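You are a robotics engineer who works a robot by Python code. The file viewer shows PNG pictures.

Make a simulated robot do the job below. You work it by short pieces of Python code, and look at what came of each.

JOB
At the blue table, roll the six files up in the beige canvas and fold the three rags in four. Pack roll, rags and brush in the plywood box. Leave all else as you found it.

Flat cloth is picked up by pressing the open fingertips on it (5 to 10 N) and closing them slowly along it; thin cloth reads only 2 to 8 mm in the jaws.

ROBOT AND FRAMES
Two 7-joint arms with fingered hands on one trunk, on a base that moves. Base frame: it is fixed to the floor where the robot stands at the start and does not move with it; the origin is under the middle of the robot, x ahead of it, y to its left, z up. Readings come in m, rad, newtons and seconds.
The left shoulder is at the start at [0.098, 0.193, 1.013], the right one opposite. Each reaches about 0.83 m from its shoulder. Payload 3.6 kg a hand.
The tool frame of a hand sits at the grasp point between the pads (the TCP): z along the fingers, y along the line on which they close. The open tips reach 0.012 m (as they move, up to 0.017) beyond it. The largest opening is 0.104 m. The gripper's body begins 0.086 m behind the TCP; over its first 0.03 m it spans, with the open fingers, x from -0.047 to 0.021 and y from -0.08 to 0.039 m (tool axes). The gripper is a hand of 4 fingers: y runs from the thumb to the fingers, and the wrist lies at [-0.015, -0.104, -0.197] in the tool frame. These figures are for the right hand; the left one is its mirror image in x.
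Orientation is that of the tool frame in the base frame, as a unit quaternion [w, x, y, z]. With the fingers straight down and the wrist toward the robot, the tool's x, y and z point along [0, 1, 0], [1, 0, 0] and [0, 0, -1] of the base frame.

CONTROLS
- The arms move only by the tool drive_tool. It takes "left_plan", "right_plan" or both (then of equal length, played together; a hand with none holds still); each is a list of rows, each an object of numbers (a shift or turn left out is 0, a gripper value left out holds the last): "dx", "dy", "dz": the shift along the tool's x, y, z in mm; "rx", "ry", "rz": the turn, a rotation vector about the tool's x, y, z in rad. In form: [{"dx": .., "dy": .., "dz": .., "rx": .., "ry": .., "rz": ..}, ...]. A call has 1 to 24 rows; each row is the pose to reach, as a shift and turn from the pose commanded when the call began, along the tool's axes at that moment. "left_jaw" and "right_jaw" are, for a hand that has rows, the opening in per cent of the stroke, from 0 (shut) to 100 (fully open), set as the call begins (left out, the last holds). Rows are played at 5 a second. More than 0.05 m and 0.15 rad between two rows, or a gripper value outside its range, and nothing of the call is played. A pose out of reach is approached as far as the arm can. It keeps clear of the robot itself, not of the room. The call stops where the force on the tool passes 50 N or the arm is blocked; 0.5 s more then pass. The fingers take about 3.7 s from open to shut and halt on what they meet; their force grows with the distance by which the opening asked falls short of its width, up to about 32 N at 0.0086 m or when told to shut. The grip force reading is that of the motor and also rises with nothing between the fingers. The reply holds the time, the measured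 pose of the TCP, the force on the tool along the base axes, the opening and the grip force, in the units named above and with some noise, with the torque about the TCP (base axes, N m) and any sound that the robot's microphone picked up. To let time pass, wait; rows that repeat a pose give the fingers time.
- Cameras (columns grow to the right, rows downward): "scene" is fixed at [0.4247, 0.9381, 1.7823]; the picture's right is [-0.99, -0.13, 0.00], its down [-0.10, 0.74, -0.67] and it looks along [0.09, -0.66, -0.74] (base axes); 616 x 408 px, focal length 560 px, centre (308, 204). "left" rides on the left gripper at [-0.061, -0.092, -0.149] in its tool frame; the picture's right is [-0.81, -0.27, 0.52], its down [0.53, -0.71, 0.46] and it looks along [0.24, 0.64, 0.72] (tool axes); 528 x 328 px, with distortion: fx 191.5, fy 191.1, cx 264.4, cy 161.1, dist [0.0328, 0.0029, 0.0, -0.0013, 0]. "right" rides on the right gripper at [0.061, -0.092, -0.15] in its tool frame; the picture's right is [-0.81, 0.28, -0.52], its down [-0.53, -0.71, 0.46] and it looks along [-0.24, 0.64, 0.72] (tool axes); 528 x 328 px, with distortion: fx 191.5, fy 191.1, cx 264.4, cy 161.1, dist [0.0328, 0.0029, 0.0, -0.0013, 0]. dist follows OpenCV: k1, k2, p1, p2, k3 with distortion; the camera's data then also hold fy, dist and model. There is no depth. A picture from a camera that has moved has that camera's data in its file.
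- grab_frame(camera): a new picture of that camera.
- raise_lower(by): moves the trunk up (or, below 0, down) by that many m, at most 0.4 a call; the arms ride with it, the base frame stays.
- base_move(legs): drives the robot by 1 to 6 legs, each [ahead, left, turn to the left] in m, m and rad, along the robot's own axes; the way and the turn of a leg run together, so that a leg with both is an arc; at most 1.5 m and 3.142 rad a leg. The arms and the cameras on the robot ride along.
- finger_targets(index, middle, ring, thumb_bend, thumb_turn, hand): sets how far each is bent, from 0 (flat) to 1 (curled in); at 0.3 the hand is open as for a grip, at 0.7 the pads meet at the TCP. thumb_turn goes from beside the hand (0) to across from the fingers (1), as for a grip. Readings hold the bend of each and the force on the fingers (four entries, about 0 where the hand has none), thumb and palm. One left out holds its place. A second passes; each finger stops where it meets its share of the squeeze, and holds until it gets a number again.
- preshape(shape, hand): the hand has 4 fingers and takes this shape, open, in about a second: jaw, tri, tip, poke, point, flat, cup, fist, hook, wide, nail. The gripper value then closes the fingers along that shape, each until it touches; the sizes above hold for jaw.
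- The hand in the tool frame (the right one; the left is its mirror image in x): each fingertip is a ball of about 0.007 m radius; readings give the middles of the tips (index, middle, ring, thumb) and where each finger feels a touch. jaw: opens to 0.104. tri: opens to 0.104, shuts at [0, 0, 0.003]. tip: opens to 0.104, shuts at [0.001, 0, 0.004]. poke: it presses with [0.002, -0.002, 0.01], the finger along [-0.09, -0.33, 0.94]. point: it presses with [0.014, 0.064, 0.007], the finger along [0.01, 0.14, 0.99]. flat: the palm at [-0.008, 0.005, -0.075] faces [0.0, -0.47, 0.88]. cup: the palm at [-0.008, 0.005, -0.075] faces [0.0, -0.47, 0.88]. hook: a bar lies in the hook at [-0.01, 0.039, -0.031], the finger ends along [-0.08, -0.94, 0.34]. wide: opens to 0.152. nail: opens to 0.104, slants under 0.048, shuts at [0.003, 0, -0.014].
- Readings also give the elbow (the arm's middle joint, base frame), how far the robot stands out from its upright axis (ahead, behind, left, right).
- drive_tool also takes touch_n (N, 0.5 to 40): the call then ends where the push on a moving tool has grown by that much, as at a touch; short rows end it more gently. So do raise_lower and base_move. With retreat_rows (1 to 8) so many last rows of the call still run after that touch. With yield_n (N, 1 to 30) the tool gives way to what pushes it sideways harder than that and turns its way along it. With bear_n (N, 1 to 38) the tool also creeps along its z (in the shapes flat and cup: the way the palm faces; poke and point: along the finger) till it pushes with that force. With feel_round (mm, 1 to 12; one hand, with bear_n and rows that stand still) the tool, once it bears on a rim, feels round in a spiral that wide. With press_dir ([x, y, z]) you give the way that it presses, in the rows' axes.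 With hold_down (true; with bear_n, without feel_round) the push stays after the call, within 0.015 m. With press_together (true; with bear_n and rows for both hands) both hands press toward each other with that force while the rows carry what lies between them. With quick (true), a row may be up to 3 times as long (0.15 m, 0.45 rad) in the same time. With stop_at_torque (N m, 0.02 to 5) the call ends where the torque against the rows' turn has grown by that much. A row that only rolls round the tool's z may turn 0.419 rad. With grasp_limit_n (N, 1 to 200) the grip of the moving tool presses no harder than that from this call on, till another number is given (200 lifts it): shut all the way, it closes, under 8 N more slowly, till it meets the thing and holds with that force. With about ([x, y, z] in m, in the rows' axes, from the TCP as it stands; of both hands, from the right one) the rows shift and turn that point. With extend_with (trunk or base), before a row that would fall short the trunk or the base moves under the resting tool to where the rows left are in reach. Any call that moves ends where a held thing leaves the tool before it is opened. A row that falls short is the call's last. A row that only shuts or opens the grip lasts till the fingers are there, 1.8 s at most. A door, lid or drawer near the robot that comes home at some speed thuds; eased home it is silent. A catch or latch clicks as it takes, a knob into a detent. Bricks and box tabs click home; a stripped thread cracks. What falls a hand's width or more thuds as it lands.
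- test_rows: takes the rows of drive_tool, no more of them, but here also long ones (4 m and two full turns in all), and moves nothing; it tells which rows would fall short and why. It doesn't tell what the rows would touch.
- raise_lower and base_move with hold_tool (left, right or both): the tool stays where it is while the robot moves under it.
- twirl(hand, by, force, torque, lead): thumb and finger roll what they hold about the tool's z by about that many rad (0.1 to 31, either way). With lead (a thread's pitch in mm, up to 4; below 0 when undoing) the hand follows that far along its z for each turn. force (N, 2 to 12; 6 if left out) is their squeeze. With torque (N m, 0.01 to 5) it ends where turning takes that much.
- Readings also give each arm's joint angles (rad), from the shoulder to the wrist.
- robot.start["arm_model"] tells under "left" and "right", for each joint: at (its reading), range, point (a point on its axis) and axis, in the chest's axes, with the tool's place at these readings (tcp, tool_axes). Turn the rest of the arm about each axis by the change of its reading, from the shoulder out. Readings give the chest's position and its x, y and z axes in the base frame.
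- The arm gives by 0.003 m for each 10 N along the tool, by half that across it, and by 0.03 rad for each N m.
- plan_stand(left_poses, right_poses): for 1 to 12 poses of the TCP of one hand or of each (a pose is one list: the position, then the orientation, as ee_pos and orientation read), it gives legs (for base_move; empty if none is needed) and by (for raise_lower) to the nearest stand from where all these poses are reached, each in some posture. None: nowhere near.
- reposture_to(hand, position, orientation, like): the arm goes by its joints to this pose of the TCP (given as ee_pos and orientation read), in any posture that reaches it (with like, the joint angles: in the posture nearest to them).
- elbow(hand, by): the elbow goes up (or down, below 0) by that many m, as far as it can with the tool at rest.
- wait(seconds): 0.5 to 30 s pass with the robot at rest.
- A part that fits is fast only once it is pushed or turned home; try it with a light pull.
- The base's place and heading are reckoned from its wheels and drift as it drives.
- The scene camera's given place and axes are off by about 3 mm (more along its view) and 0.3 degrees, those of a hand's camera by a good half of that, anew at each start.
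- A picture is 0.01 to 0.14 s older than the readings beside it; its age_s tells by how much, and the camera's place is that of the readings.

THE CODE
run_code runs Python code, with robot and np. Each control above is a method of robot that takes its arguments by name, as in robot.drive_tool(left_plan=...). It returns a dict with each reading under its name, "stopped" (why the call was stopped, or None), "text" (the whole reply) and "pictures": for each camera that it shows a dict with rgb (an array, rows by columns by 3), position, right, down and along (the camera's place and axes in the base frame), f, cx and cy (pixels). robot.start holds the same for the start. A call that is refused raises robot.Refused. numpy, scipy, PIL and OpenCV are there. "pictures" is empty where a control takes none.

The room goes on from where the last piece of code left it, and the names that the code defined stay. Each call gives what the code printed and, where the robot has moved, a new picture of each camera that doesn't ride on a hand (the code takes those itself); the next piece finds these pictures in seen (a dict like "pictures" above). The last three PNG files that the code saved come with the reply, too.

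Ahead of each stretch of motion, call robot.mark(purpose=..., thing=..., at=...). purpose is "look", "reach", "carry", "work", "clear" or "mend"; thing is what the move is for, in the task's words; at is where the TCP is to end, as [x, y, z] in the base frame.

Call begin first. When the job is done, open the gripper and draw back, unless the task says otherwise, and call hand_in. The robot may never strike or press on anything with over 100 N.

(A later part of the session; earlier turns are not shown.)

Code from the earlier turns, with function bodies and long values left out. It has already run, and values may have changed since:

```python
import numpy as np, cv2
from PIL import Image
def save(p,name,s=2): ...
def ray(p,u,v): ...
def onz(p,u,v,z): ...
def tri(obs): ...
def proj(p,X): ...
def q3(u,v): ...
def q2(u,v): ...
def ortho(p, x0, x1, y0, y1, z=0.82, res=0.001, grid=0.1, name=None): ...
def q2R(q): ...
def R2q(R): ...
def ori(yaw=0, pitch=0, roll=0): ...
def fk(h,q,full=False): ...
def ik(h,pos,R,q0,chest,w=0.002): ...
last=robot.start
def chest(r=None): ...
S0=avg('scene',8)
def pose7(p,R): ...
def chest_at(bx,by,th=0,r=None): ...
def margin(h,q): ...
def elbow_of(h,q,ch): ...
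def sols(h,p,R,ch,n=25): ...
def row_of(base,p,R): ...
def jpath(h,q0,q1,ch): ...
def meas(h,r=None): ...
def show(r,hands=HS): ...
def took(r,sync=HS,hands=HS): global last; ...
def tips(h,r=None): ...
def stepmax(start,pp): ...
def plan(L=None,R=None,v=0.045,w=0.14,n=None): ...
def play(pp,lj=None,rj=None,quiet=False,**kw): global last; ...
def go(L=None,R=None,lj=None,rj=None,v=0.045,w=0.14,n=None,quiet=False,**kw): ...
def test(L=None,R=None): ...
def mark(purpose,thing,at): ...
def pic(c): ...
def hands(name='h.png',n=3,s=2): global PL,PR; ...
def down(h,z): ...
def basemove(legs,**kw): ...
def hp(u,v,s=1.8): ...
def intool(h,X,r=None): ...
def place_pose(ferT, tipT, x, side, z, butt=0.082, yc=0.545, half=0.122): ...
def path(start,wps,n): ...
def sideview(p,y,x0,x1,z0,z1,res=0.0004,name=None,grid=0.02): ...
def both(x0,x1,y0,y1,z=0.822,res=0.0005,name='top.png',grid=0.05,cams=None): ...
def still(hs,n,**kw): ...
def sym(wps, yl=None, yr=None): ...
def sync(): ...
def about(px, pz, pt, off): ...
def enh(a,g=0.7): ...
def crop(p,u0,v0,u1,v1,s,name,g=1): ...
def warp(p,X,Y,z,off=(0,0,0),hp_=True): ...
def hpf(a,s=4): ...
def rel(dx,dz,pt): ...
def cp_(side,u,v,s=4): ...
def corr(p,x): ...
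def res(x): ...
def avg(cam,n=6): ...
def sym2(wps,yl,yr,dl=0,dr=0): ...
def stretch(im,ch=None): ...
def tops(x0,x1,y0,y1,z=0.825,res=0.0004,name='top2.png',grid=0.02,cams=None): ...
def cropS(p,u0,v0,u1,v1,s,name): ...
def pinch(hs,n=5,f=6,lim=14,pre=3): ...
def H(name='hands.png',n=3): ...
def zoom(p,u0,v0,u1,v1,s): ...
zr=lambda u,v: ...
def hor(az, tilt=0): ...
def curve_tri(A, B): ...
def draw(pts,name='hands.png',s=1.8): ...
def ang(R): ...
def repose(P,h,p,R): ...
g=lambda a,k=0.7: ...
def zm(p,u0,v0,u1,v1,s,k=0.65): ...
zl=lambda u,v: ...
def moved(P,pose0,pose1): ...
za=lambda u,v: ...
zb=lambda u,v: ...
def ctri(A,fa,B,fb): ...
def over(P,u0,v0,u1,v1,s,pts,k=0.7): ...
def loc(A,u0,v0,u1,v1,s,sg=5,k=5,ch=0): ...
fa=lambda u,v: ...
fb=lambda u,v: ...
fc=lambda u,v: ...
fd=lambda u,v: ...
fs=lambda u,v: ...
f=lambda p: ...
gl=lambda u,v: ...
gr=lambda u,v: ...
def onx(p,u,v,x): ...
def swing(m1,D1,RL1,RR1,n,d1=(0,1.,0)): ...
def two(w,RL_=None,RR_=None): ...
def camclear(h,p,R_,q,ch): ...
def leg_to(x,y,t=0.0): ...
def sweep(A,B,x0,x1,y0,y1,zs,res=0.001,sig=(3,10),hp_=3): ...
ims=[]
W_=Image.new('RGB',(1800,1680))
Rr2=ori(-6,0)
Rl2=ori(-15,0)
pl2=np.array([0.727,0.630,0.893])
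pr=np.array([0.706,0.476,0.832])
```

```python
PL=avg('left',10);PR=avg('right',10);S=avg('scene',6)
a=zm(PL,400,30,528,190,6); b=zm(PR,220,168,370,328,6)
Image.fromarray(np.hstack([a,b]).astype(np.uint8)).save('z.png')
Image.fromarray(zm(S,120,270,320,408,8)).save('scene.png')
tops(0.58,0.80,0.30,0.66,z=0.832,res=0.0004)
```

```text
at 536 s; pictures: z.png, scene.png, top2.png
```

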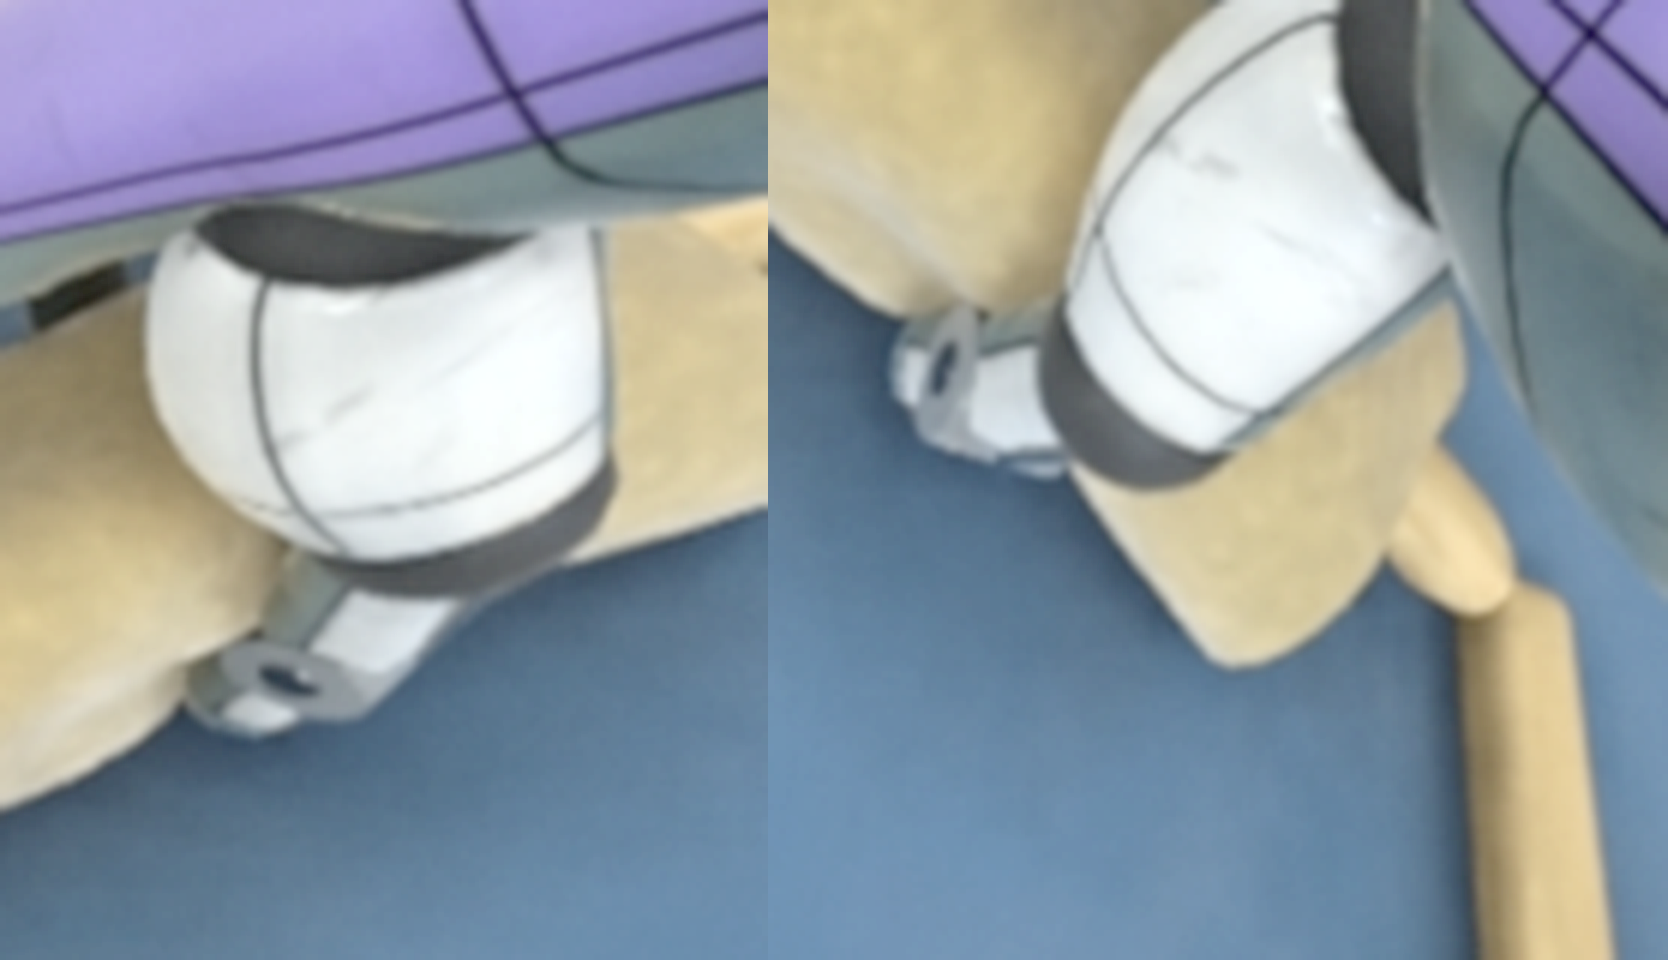

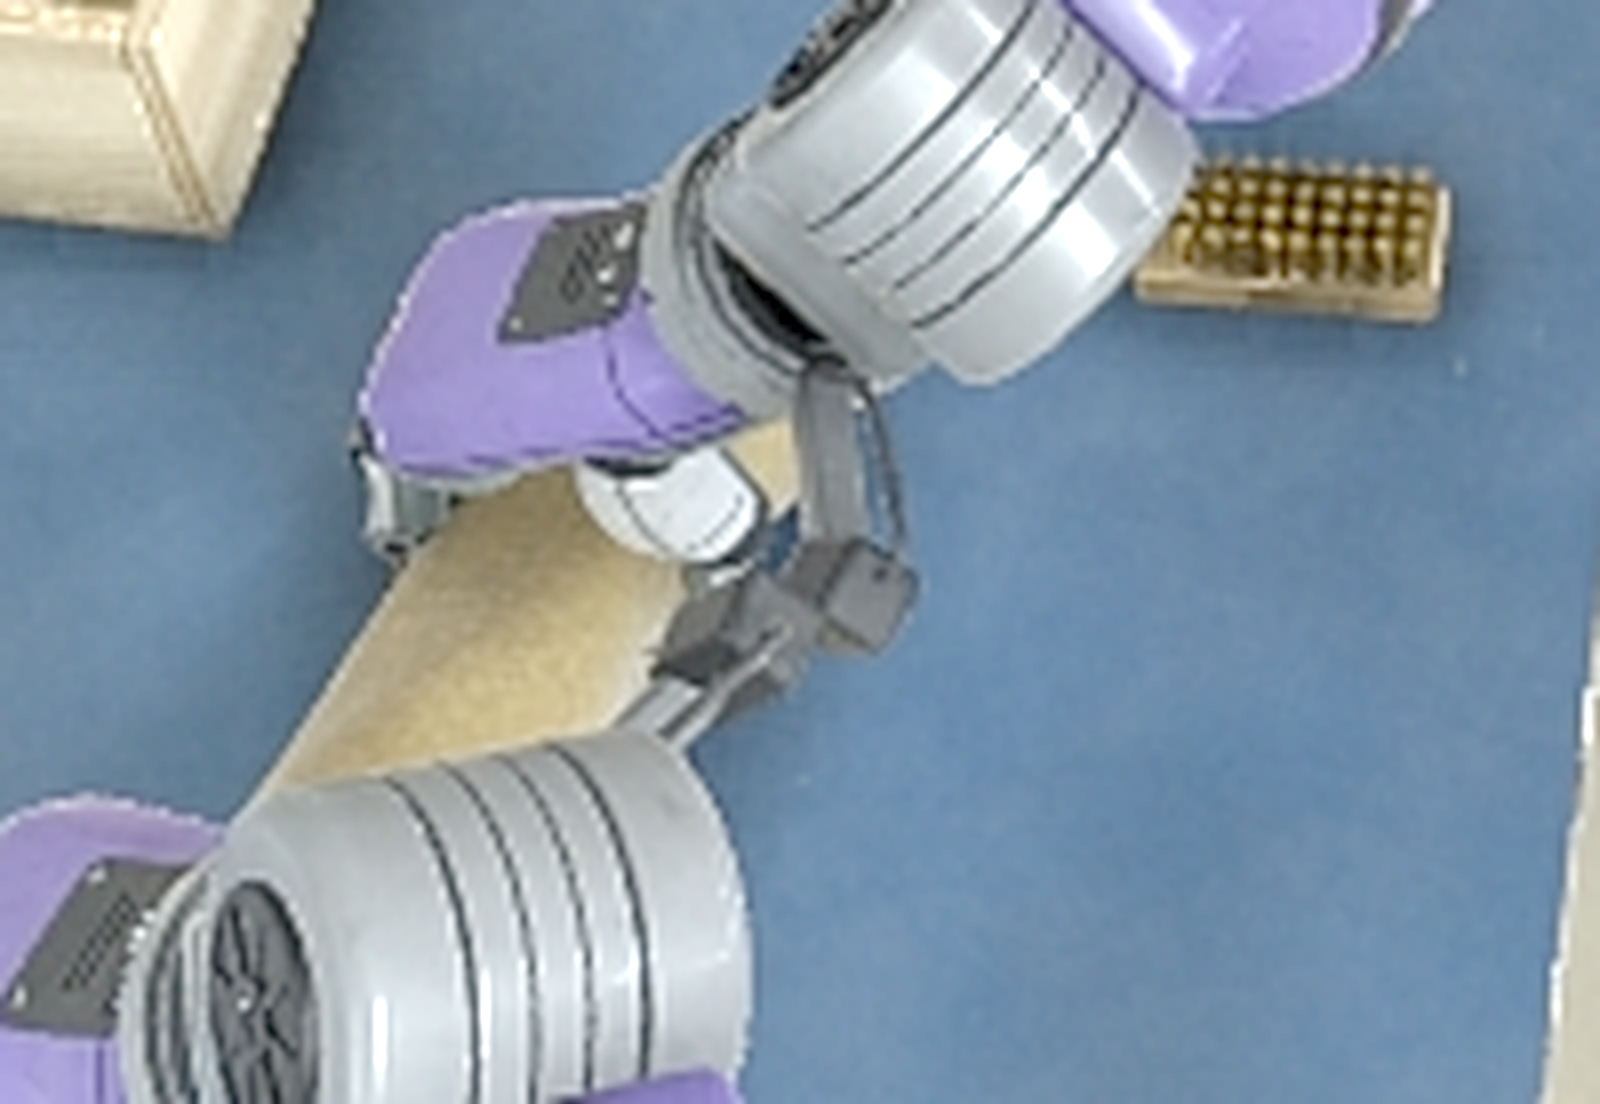

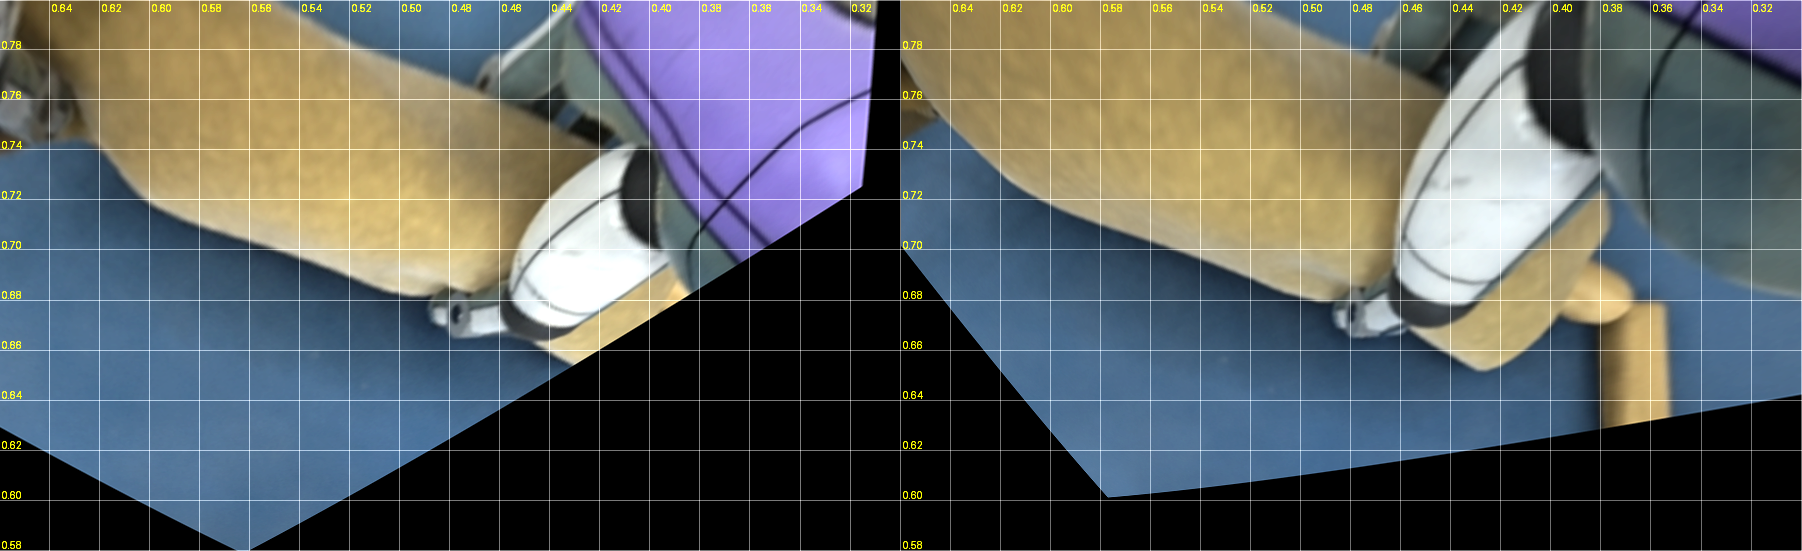

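```python
pr=np.array([0.708,0.475,0.833])
go(R=[(pr,Rr2)],rj=0,n=8,grasp_limit_n=9)
print(last['right_fingertips'],last.get('right_touch'))
H()
```

```text
t 537.7 stopped: None
  right [0.7077 0.4754 0.8324] ypr [-5.6  0.1  0.1] F [-0.2, -0.1, -0.5] w 0.0274 gf 8.8 ff [0.1, 0.0, 0.0, 0.0, 2.0, 0.0] q [ 1.66  0.57 -1.34  1.83  0.58 -1.47  1.31]
   right joints allow a turn about the tool's z of: [0.698, -2.618] | stops so far: 1
[[0.0059, 0.0168, 0.0038], [-0.0115, 0.019, 0.0037], [-0.0277, 0.0192, 0.0014], [-0.0001, -0.0188, 0.0022]] [None, None, None, [-0.0021, -0.0238, -0.0244]]
at 538 s; pictures: scene, hands.png
```

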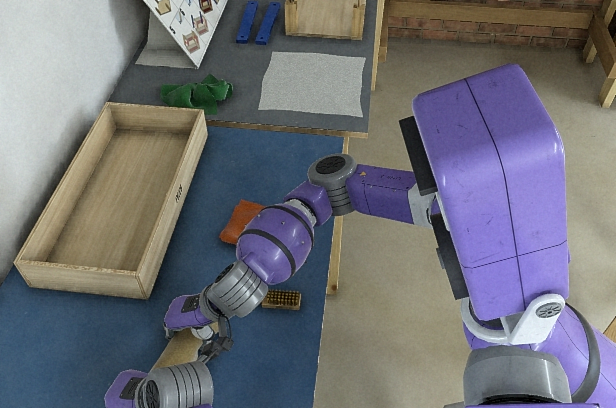

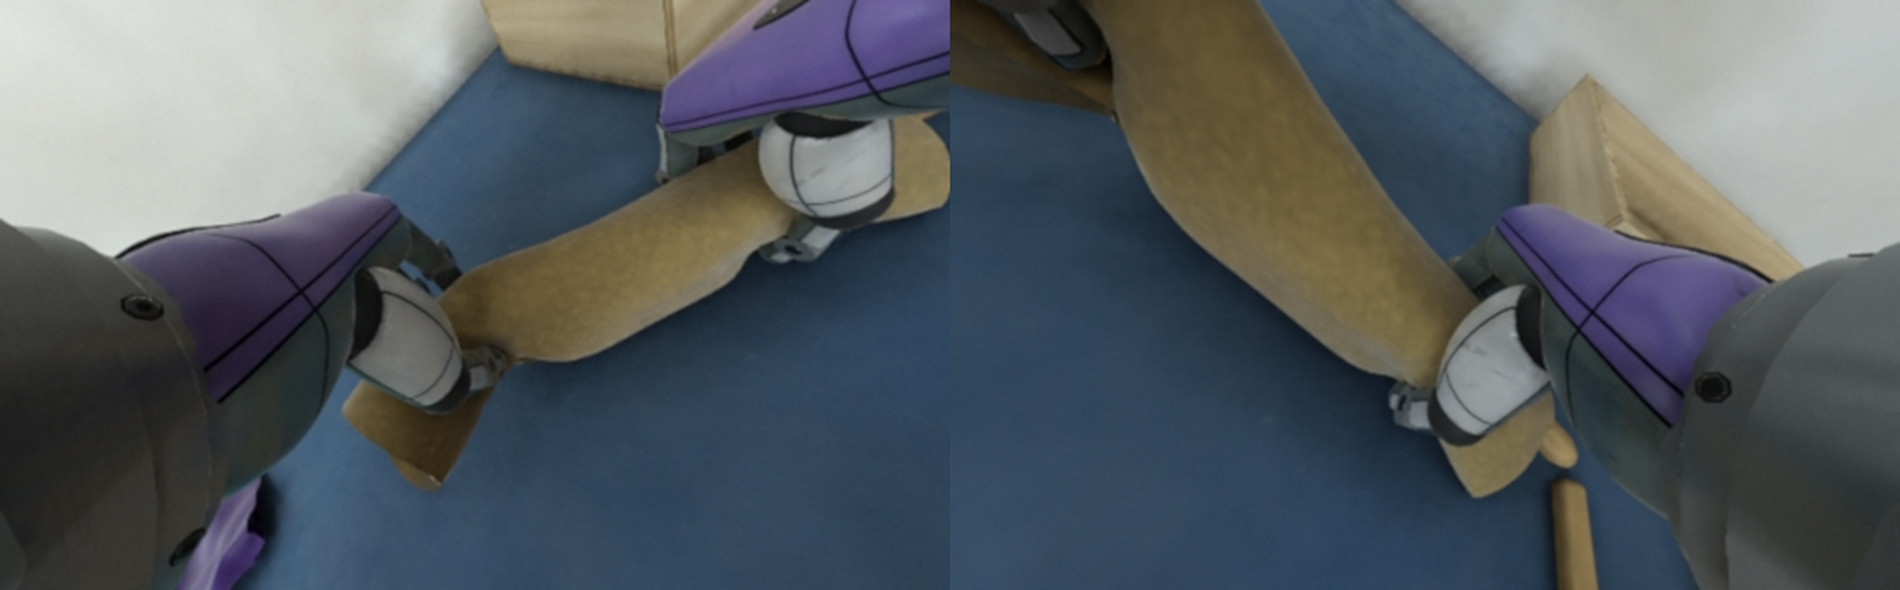

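```python
mark('carry','roll',[1.0,0.29,0.85])
go(L=[([0.727,0.631,0.905],ori(-13,0))],R=[([0.709,0.475,0.86],ori(-5,0)),([0.714,0.473,0.893],ori(-3,0))],v=0.008)
print(last['left_fingertips'],last['right_fingertips'],last.get('right_touch'))
H()
```

```text
t 540.7 stopped: None
  left [0.7272 0.6309 0.905 ] ypr [-13.1   0.1  -0.2] F [1.1, 0.2, -1.2] w 0.0118 gf 12.0 ff [0.0, 0.0, 0.0, 0.0, 0.1, 0.0] q [ 1.74  0.64 -1.19  1.81  0.83 -1.35  0.86]
  right [0.7141 0.4732 0.893 ] ypr [-3.3 -0.2 -0. ] F [0.3, -0.4, -3.4] w 0.0263 gf 9.4 ff [0.1, 0.0, 0.0, 0.1, 1.4, 0.0] q [ 1.76  0.58 -1.28  1.86  0.71 -1.53  1.22]
   left joints allow a turn about the tool's z of: [2.269, -2.443] | right joints allow a turn about the tool's z of: [2.269, -2.618] | stops so far: 1
[[-0.0049, 0.0228, 0.0028], [0.0125, 0.0032, 0.0058], [0.0284, 0.0058, 0.0015], [-0.0028, -0.0059, -0.0002]] [[0.0059, 0.0168, 0.0038], [-0.0107, 0.0176, 0.0034], [-0.0274, 0.0184, 0.0002], [0.0001, -0.018, 0.002]] [None, None, None, [-0.002, -0.0232, -0.0235]]
at 541 s; pictures: scene, hands.png
```

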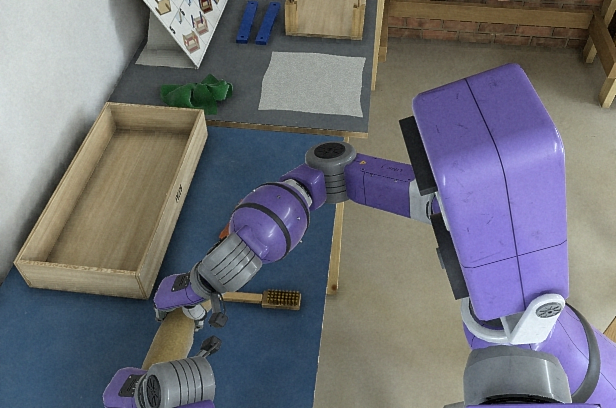

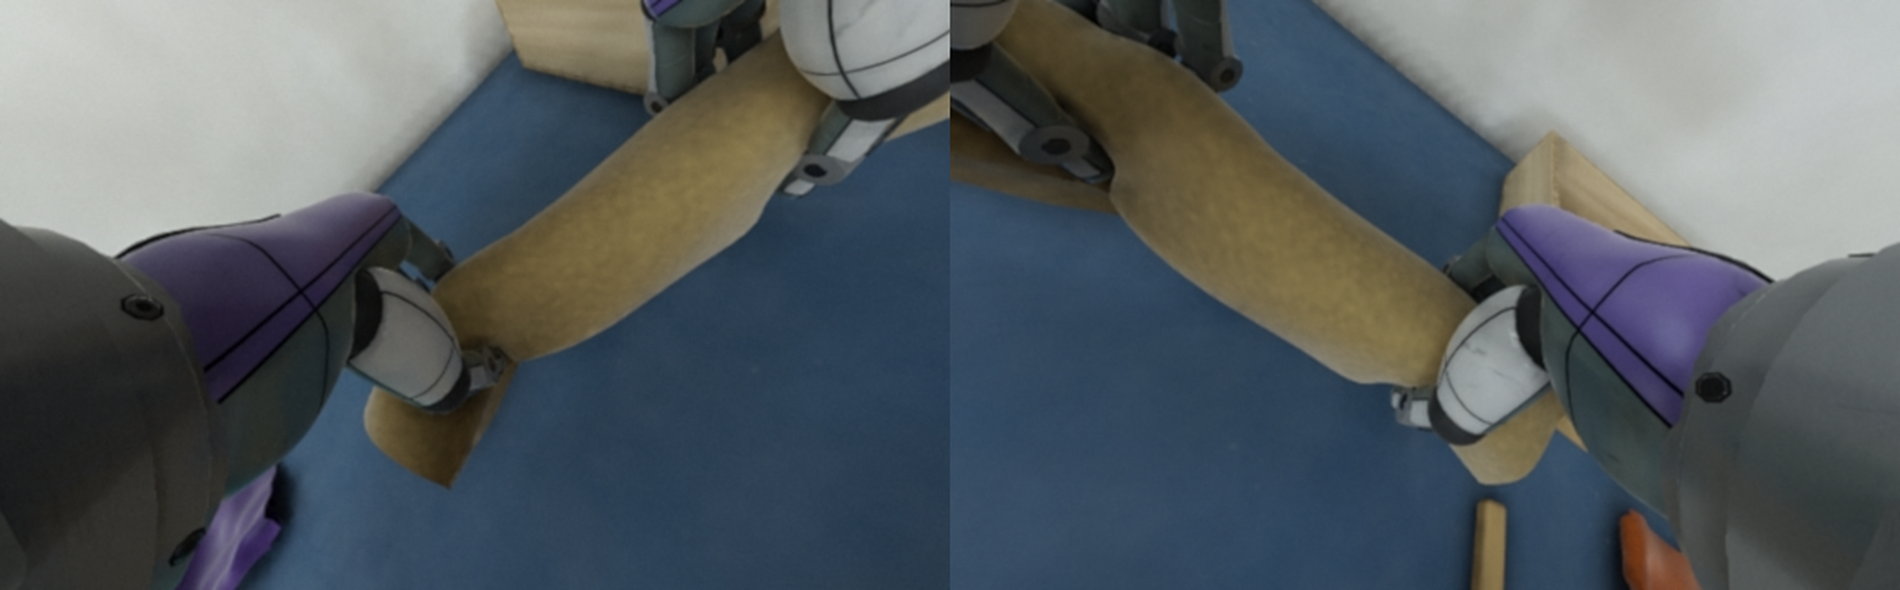

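```python
go(L=[([0.727,0.631,0.978],ori(-8,0))],R=[([0.727,0.473,0.968],ori(2,0))],v=0.018)
basemove([leg_to(0.232,0.215)])
print(last['robot x, y, heading'],last['left_fingertips'],last['right_fingertips'],last.get('right_touch'))
H()
```

```text
t 543.1 stopped: None
  left [0.7276 0.6313 0.9786] ypr [-8.   0.1 -0.2] F [1.3, 0.8, -0.5] w 0.0118 gf 12.2 ff [0.1, 0.0, 0.1, 0.1, 0.1, 0.0] q [ 1.88  0.61 -1.13  1.81  0.92 -1.53  0.92]
  right [0.7269 0.4733 0.968 ] ypr [ 1.7 -0.2 -0.1] F [0.5, -0.6, -3.5] w 0.0263 gf 9.0 ff [0.0, 0.0, 0.0, 0.0, 1.4, 0.1] q [ 1.89  0.57 -1.18  1.8   0.87 -1.58  1.06]
   left joints allow a turn about the tool's z of: [2.269, -2.269] | right joints allow a turn about the tool's z of: [2.094, -2.269] | stops so far: 1
t 555.7 stopped: None
  left [0.8186 0.3009 0.9783] ypr [-8.1  0.1 -0.2] F [0.4, 0.4, -0.8] w 0.0118 gf 12.2 ff [0.1, 0.0, 0.0, 0.0, 0.0, 0.0] q [ 1.88  0.61 -1.13  1.81  0.92 -1.53  0.92]
  right [0.8178 0.1431 0.9676] ypr [ 1.7 -0.2 -0.1] F [0.5, -0.9, -3.5] w 0.0263 gf 8.9 ff [0.0, 0.0, 0.0, 0.0, 1.4, 0.1] q [ 1.89  0.57 -1.18  1.8   0.87 -1.58  1.06]
   stops so far: 1
[0.2344, 0.22, -0.007] [[-0.0049, 0.0228, 0.0028], [0.0125, 0.0032, 0.0058], [0.0284, 0.0058, 0.0015], [-0.0028, -0.0059, -0.0002]] [[0.0059, 0.0168, 0.0038], [-0.0107, 0.0176, 0.0034], [-0.0274, 0.0184, 0.0002], [0.0, -0.0176, 0.0017]] [None, None, None, [-0.0026, -0.0234, -0.0256]]
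at 557 s; pictures: scene, hands.png
```

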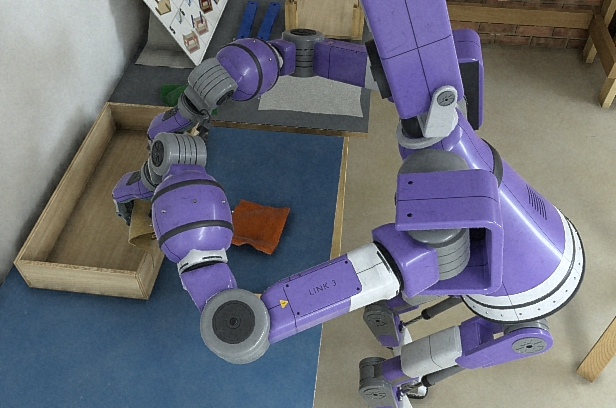

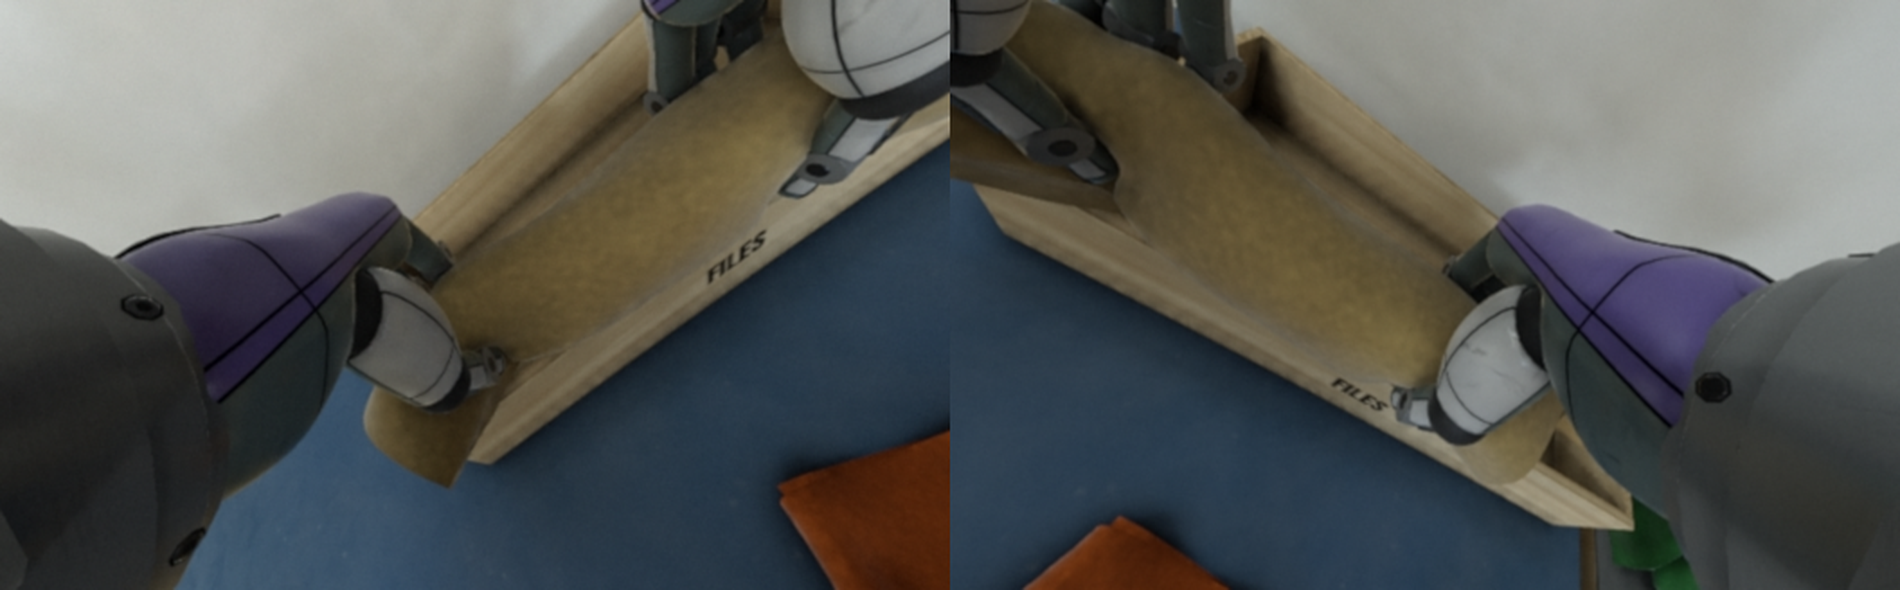

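```python
print('near-left bottom',tri([hp(493,464),hp(1002,228)]), onz(*hp(493,464),0.8205), onz(*hp(1002,228),0.8205))
print('near-right bottom',onz(*hp(1551,525),0.8205),' top',onz(*hp(1633,531),0.905))
print('near-left top',onz(*hp(972,183),0.905))
print('far-left top',onz(*hp(1259,29),0.905))
print('far rim',[onz(*hp(*uv),0.905) for uv in [(1400,142),(1495,217),(420,212),(640,14)]])
S=avg('scene',6)
for n_,uv in dict(nl=(137,273),fl=(14,263),fr=(107,102),nr=(204,109)).items(): print(n_,onz(S,*uv,0.905))
print('canvas left end',[onz(*hp(*uv),z) for uv in [(364,420),(451,487)] for z in (0.96,0.98,1.0)])
Image.fromarray(zm(S,0,80,300,320,6)).save('scene.png')
```

```text
near-left bottom (array([0.8201, 0.3817, 0.8342]), [0.0009, 0.0009]) [0.8239 0.3875 0.8205] [0.8256 0.3907 0.8205]
near-right bottom [ 0.8271 -0.1092  0.8205]  top [ 0.827  -0.1106  0.905 ]
near-left top [0.8092 0.3598 0.905 ]
far-left top [1.0681 0.3876 0.905 ]
far rim [array([1.07  , 0.2272, 0.905 ]), array([1.0715, 0.0927, 0.905 ]), array([1.0794, 0.3076, 0.905 ]), array([1.0759, 0.0014, 0.905 ])]
nl [0.8256 0.3744 0.905 ]
fl [1.0676 0.3829 0.905 ]
fr [ 1.0732 -0.1171  0.905 ]
nr [ 0.8245 -0.1218  0.905 ]
canvas left end [array([0.8464, 0.3977, 0.96  ]), array([0.8309, 0.3804, 0.98  ]), array([0.8155, 0.3631, 1.    ]), array([0.7787, 0.3524, 0.96  ]), array([0.7714, 0.3406, 0.98  ]), array([0.7641, 0.3288, 1.    ])]
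at 560 s; pictures: scene.png
```

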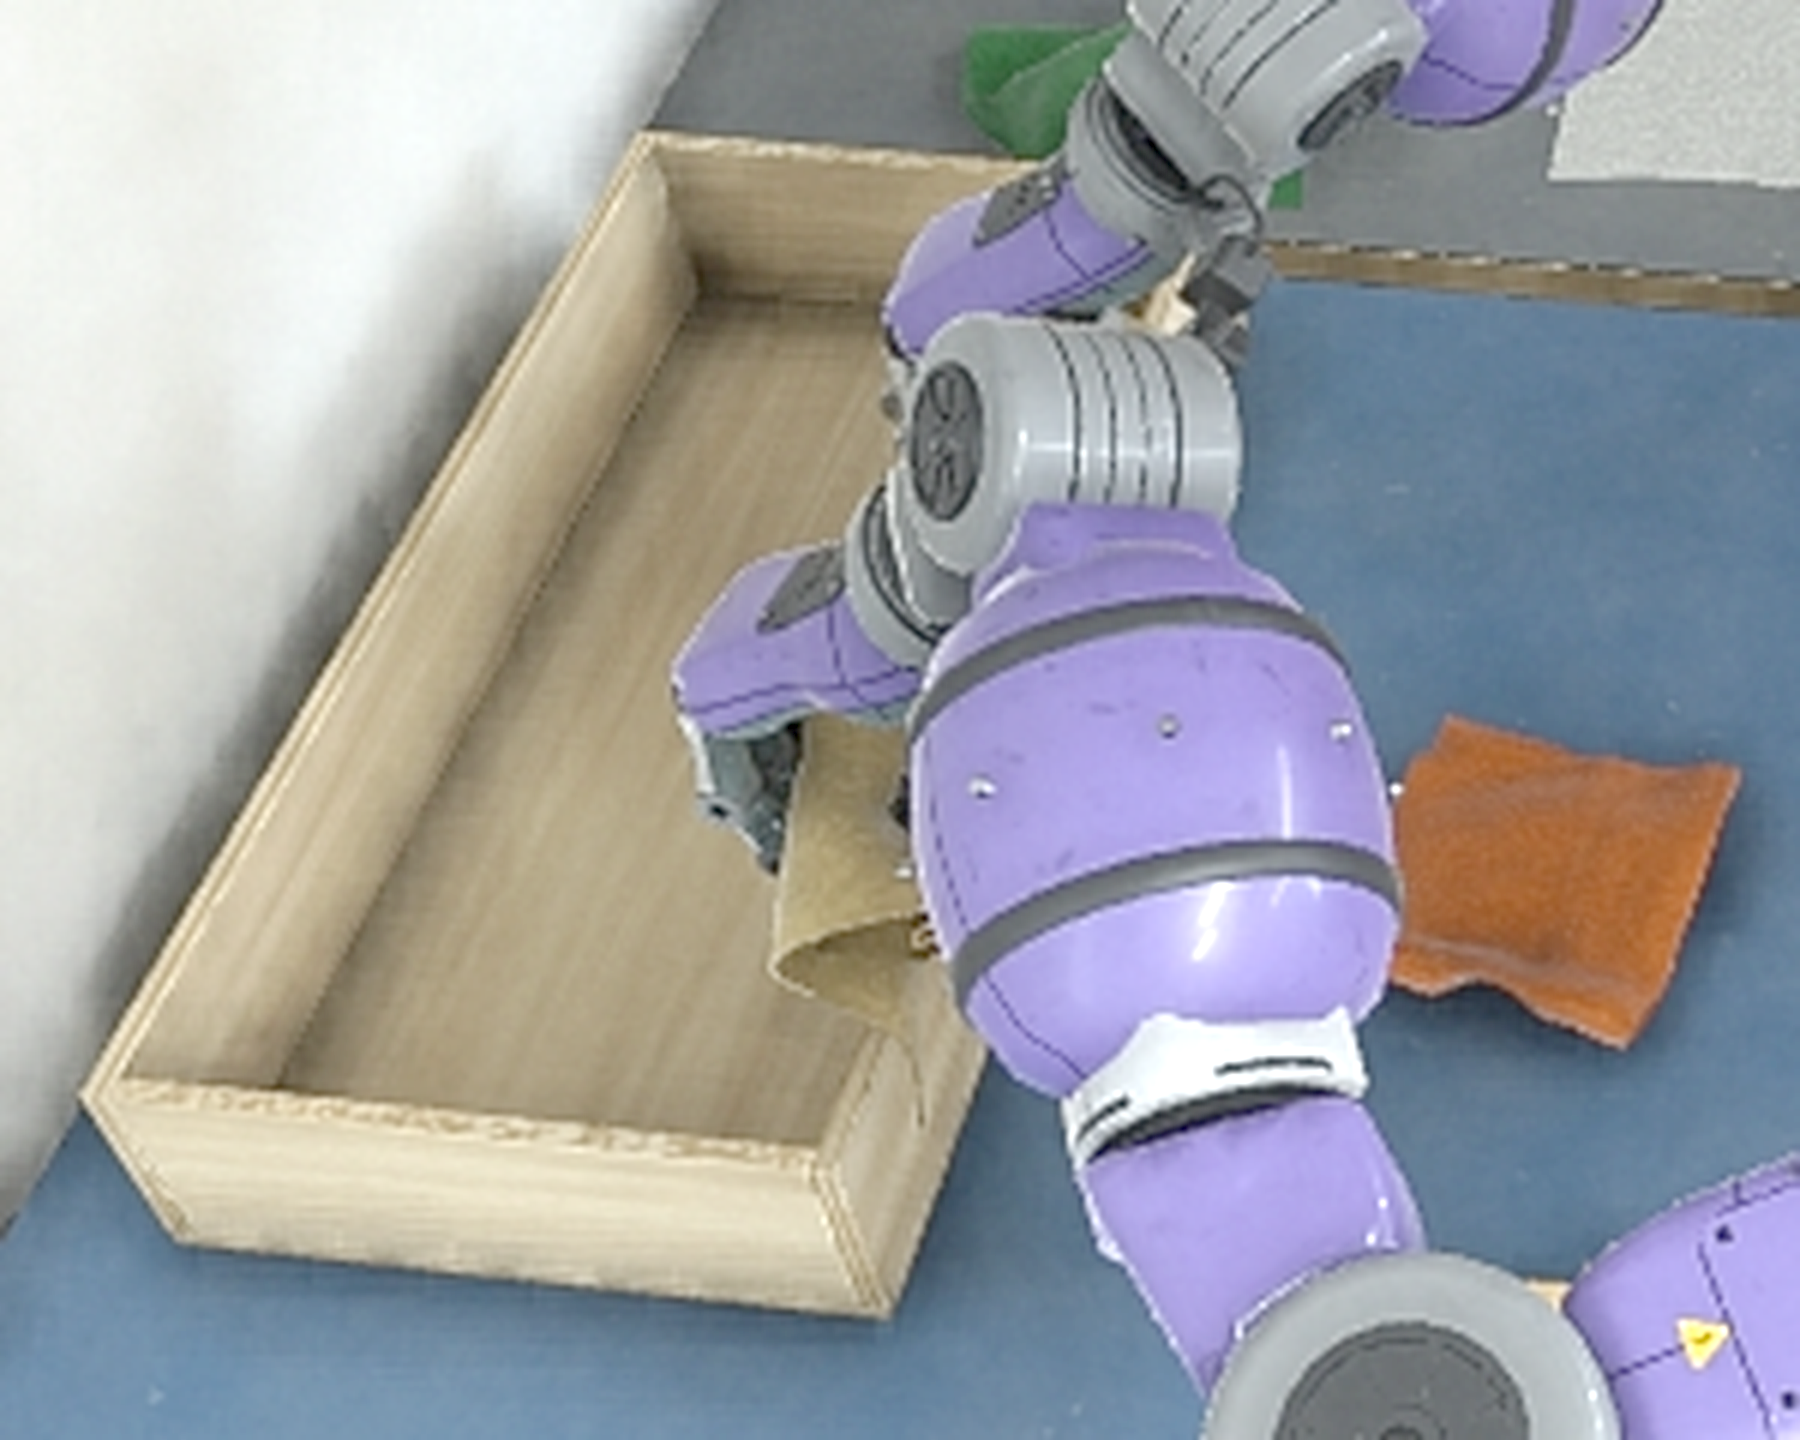

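```python
yl,yr=0.289,0.131
wp=[(0.87,0.972,4),(0.915,0.94,8),(0.945,0.888,12),(0.975,0.862,14),(1.003,0.851,15)]
Lw=[((x,yl+(0.006 if i==0 else 0),z+0.008*(1-i/4)),ori(-8,p)) for i,(x,z,p) in enumerate(wp)]
Rw=[((x,yr+(0.006 if i==0 else 0),z-0.002),ori(2,p)) for i,(x,z,p) in enumerate(wp)]
test(L=Lw,R=Rw)
mark('carry','roll',[1.003,yl,0.851])
go(L=Lw,R=Rw,v=0.016)
print(last['left_fingertips'],last['right_fingertips'],last.get('right_touch'))
H()
```

```text
every row is in reach
t 566.7 stopped: None
  left [1.0031 0.2893 0.8515] ypr [-7.8 15.   0.2] F [0.3, -0.2, -0.4] w 0.0118 gf 11.5 ff [0.0, 0.0, 0.0, 0.2, 0.0, 0.0] q [ 1.74  0.26 -1.21  0.93  0.6  -0.78  0.7 ]
  right [1.0033 0.13   0.8489] ypr [ 2.2 14.9 -0.2] F [0.5, 0.7, -3.3] w 0.0229 gf 9.0 ff [0.0, 0.1, 0.0, 0.0, 2.6, 0.0] q [ 1.75  0.28 -1.25  0.94  0.55 -0.82  0.83]
   left joints allow a turn about the tool's z of: [0.349, -0.873] | right joints allow a turn about the tool's z of: [0.873, -0.349] | stops so far: 1
[[-0.0049, 0.0228, 0.0028], [0.0125, 0.0032, 0.0058], [0.0284, 0.0058, 0.0015], [-0.0028, -0.0059, -0.0002]] [[0.006, 0.0181, 0.0037], [-0.0101, 0.0172, 0.0029], [-0.028, 0.0166, -0.0006], [0.0007, -0.0154, 0.0016]] [None, None, None, [-0.0014, -0.0203, -0.0256]]
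at 568 s; pictures: scene, hands.png
```

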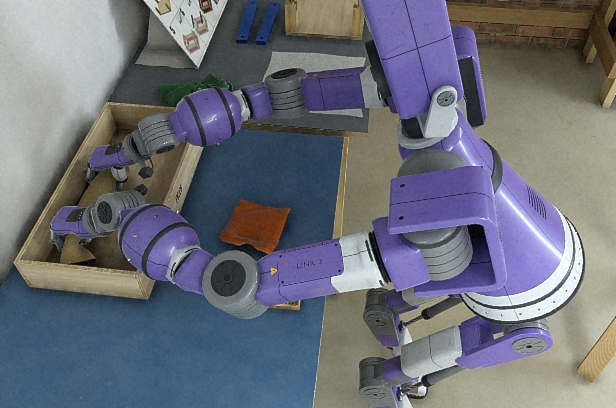

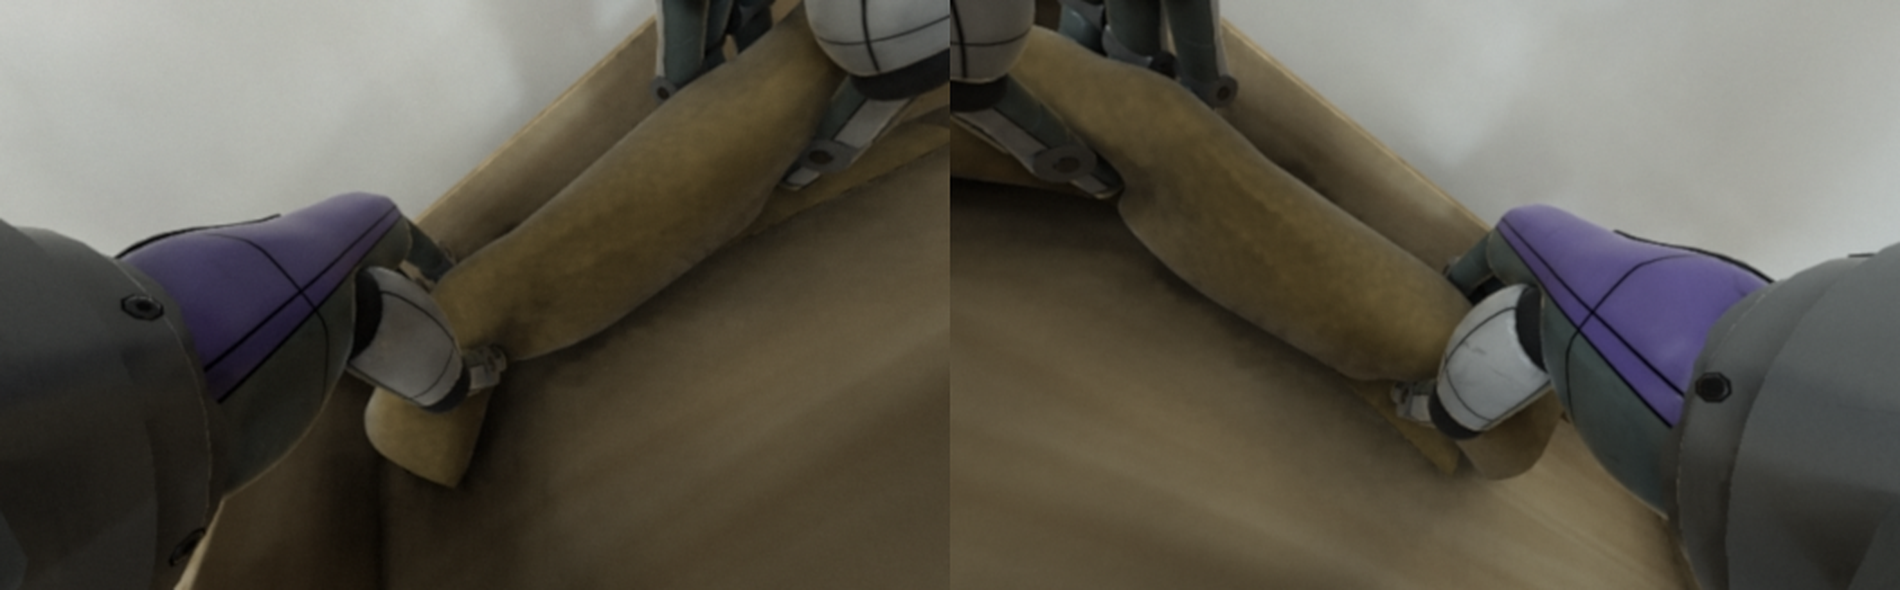

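```python
mark('clear','roll',[0.98,0.289,0.93])
go(L=[((1.003,yl,0.851),ori(-8,15))],R=[((1.003,yr,0.851),ori(2,15))],lj=52,rj=58,n=7)
print(last['left_fingertips'],last['right_fingertips'],last.get('right_touch'),last.get('left_touch'))
H()
```

```text
t 570.0 stopped: None
  left [1.0032 0.289  0.8511] ypr [-7.8 15.   0.3] F [0.9, 0.3, -0.3] w 0.054 gf 0.0 ff [0.0, 0.0, 0.0, 0.1, 0.0, 0.1] q [ 1.74  0.26 -1.21  0.92  0.6  -0.78  0.7 ]
  right [1.0032 0.1307 0.8508] ypr [ 2.1 14.9 -0. ] F [0.2, -0.1, -0.6] w 0.0607 gf 0.0 ff [0.0, 0.0, 0.0, 0.1, 0.0, 0.1] q [ 1.75  0.28 -1.25  0.94  0.55 -0.83  0.83]
   left joints allow a turn about the tool's z of: [0.349, -0.873] | right joints allow a turn about the tool's z of: [0.873, -0.349] | stops so far: 1
[[-0.0059, 0.0341, 0.0041], [0.0109, 0.0338, 0.0045], [0.0283, 0.035, -0.0004], [-0.0004, -0.0349, 0.0033]] [[0.0058, 0.0376, 0.004], [-0.0107, 0.0367, 0.004], [-0.0277, 0.038, 0.0], [0.0001, -0.0384, 0.0031]] None None
at 570 s; pictures: scene, hands.png
```

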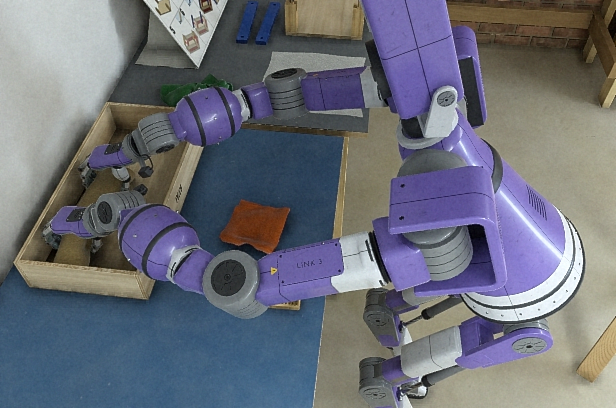

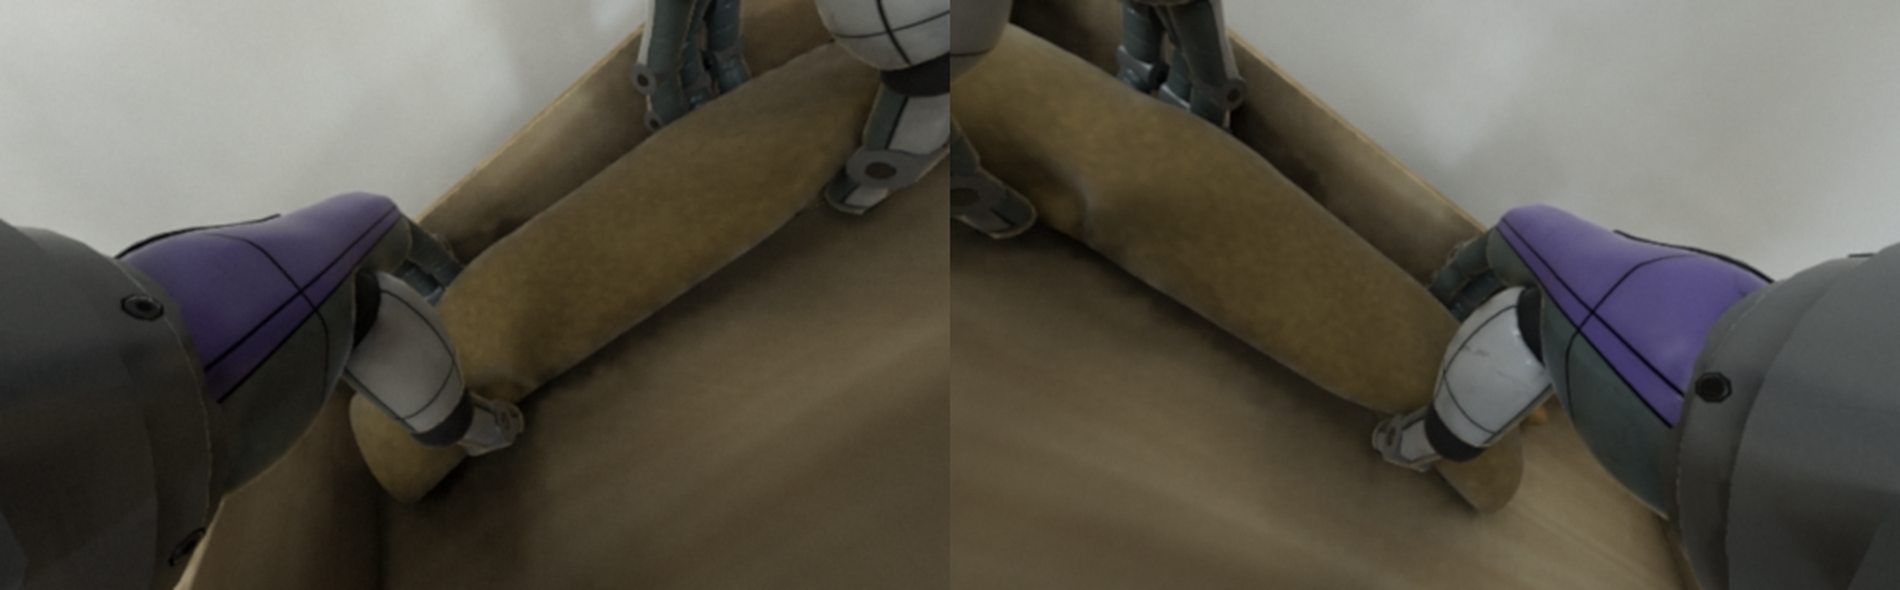

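```python
go(L=[((1.004,yl,0.885),ori(-8,15)),((1.0,yl,0.915),ori(-8,15)),((0.97,yl-0.01,0.955),ori(-15,13))],
   R=[((1.004,yr,0.885),ori(2,15)),((1.0,yr-0.005,0.915),ori(2,15)),((0.985,0.06,0.93),ori(2,15))],v=0.016)
H()
S=avg('scene',6);Image.fromarray(zm(S,0,80,300,320,6)).save('scene.png')
tops(0.82,1.08,-0.02,0.39,z=0.85,res=0.00045)
```

```text
t 572.9 stopped: None
  left [0.9699 0.279  0.9553] ypr [-15.1  13.1   0.1] F [0.7, -0.2, 0.2] w 0.054 gf 0.0 ff [0.0, 0.0, 0.0, 0.1, 0.1, 0.0] q [ 1.88  0.39 -1.17  1.2   0.82 -1.    0.56]
  right [0.9849 0.0596 0.9305] ypr [ 2.1 14.9 -0. ] F [0.5, 0.1, -0.4] w 0.0607 gf 0.0 ff [0.0, 0.0, 0.1, 0.0, 0.0, 0.0] q [ 1.84  0.52 -1.22  1.22  0.71 -0.96  0.74]
   left joints allow a turn about the tool's z of: [0.873, -1.396] | right joints allow a turn about the tool's z of: [1.222, -1.047] | stops so far: 1
at 573 s; pictures: scene, hands.png, scene.png, top2.png
```

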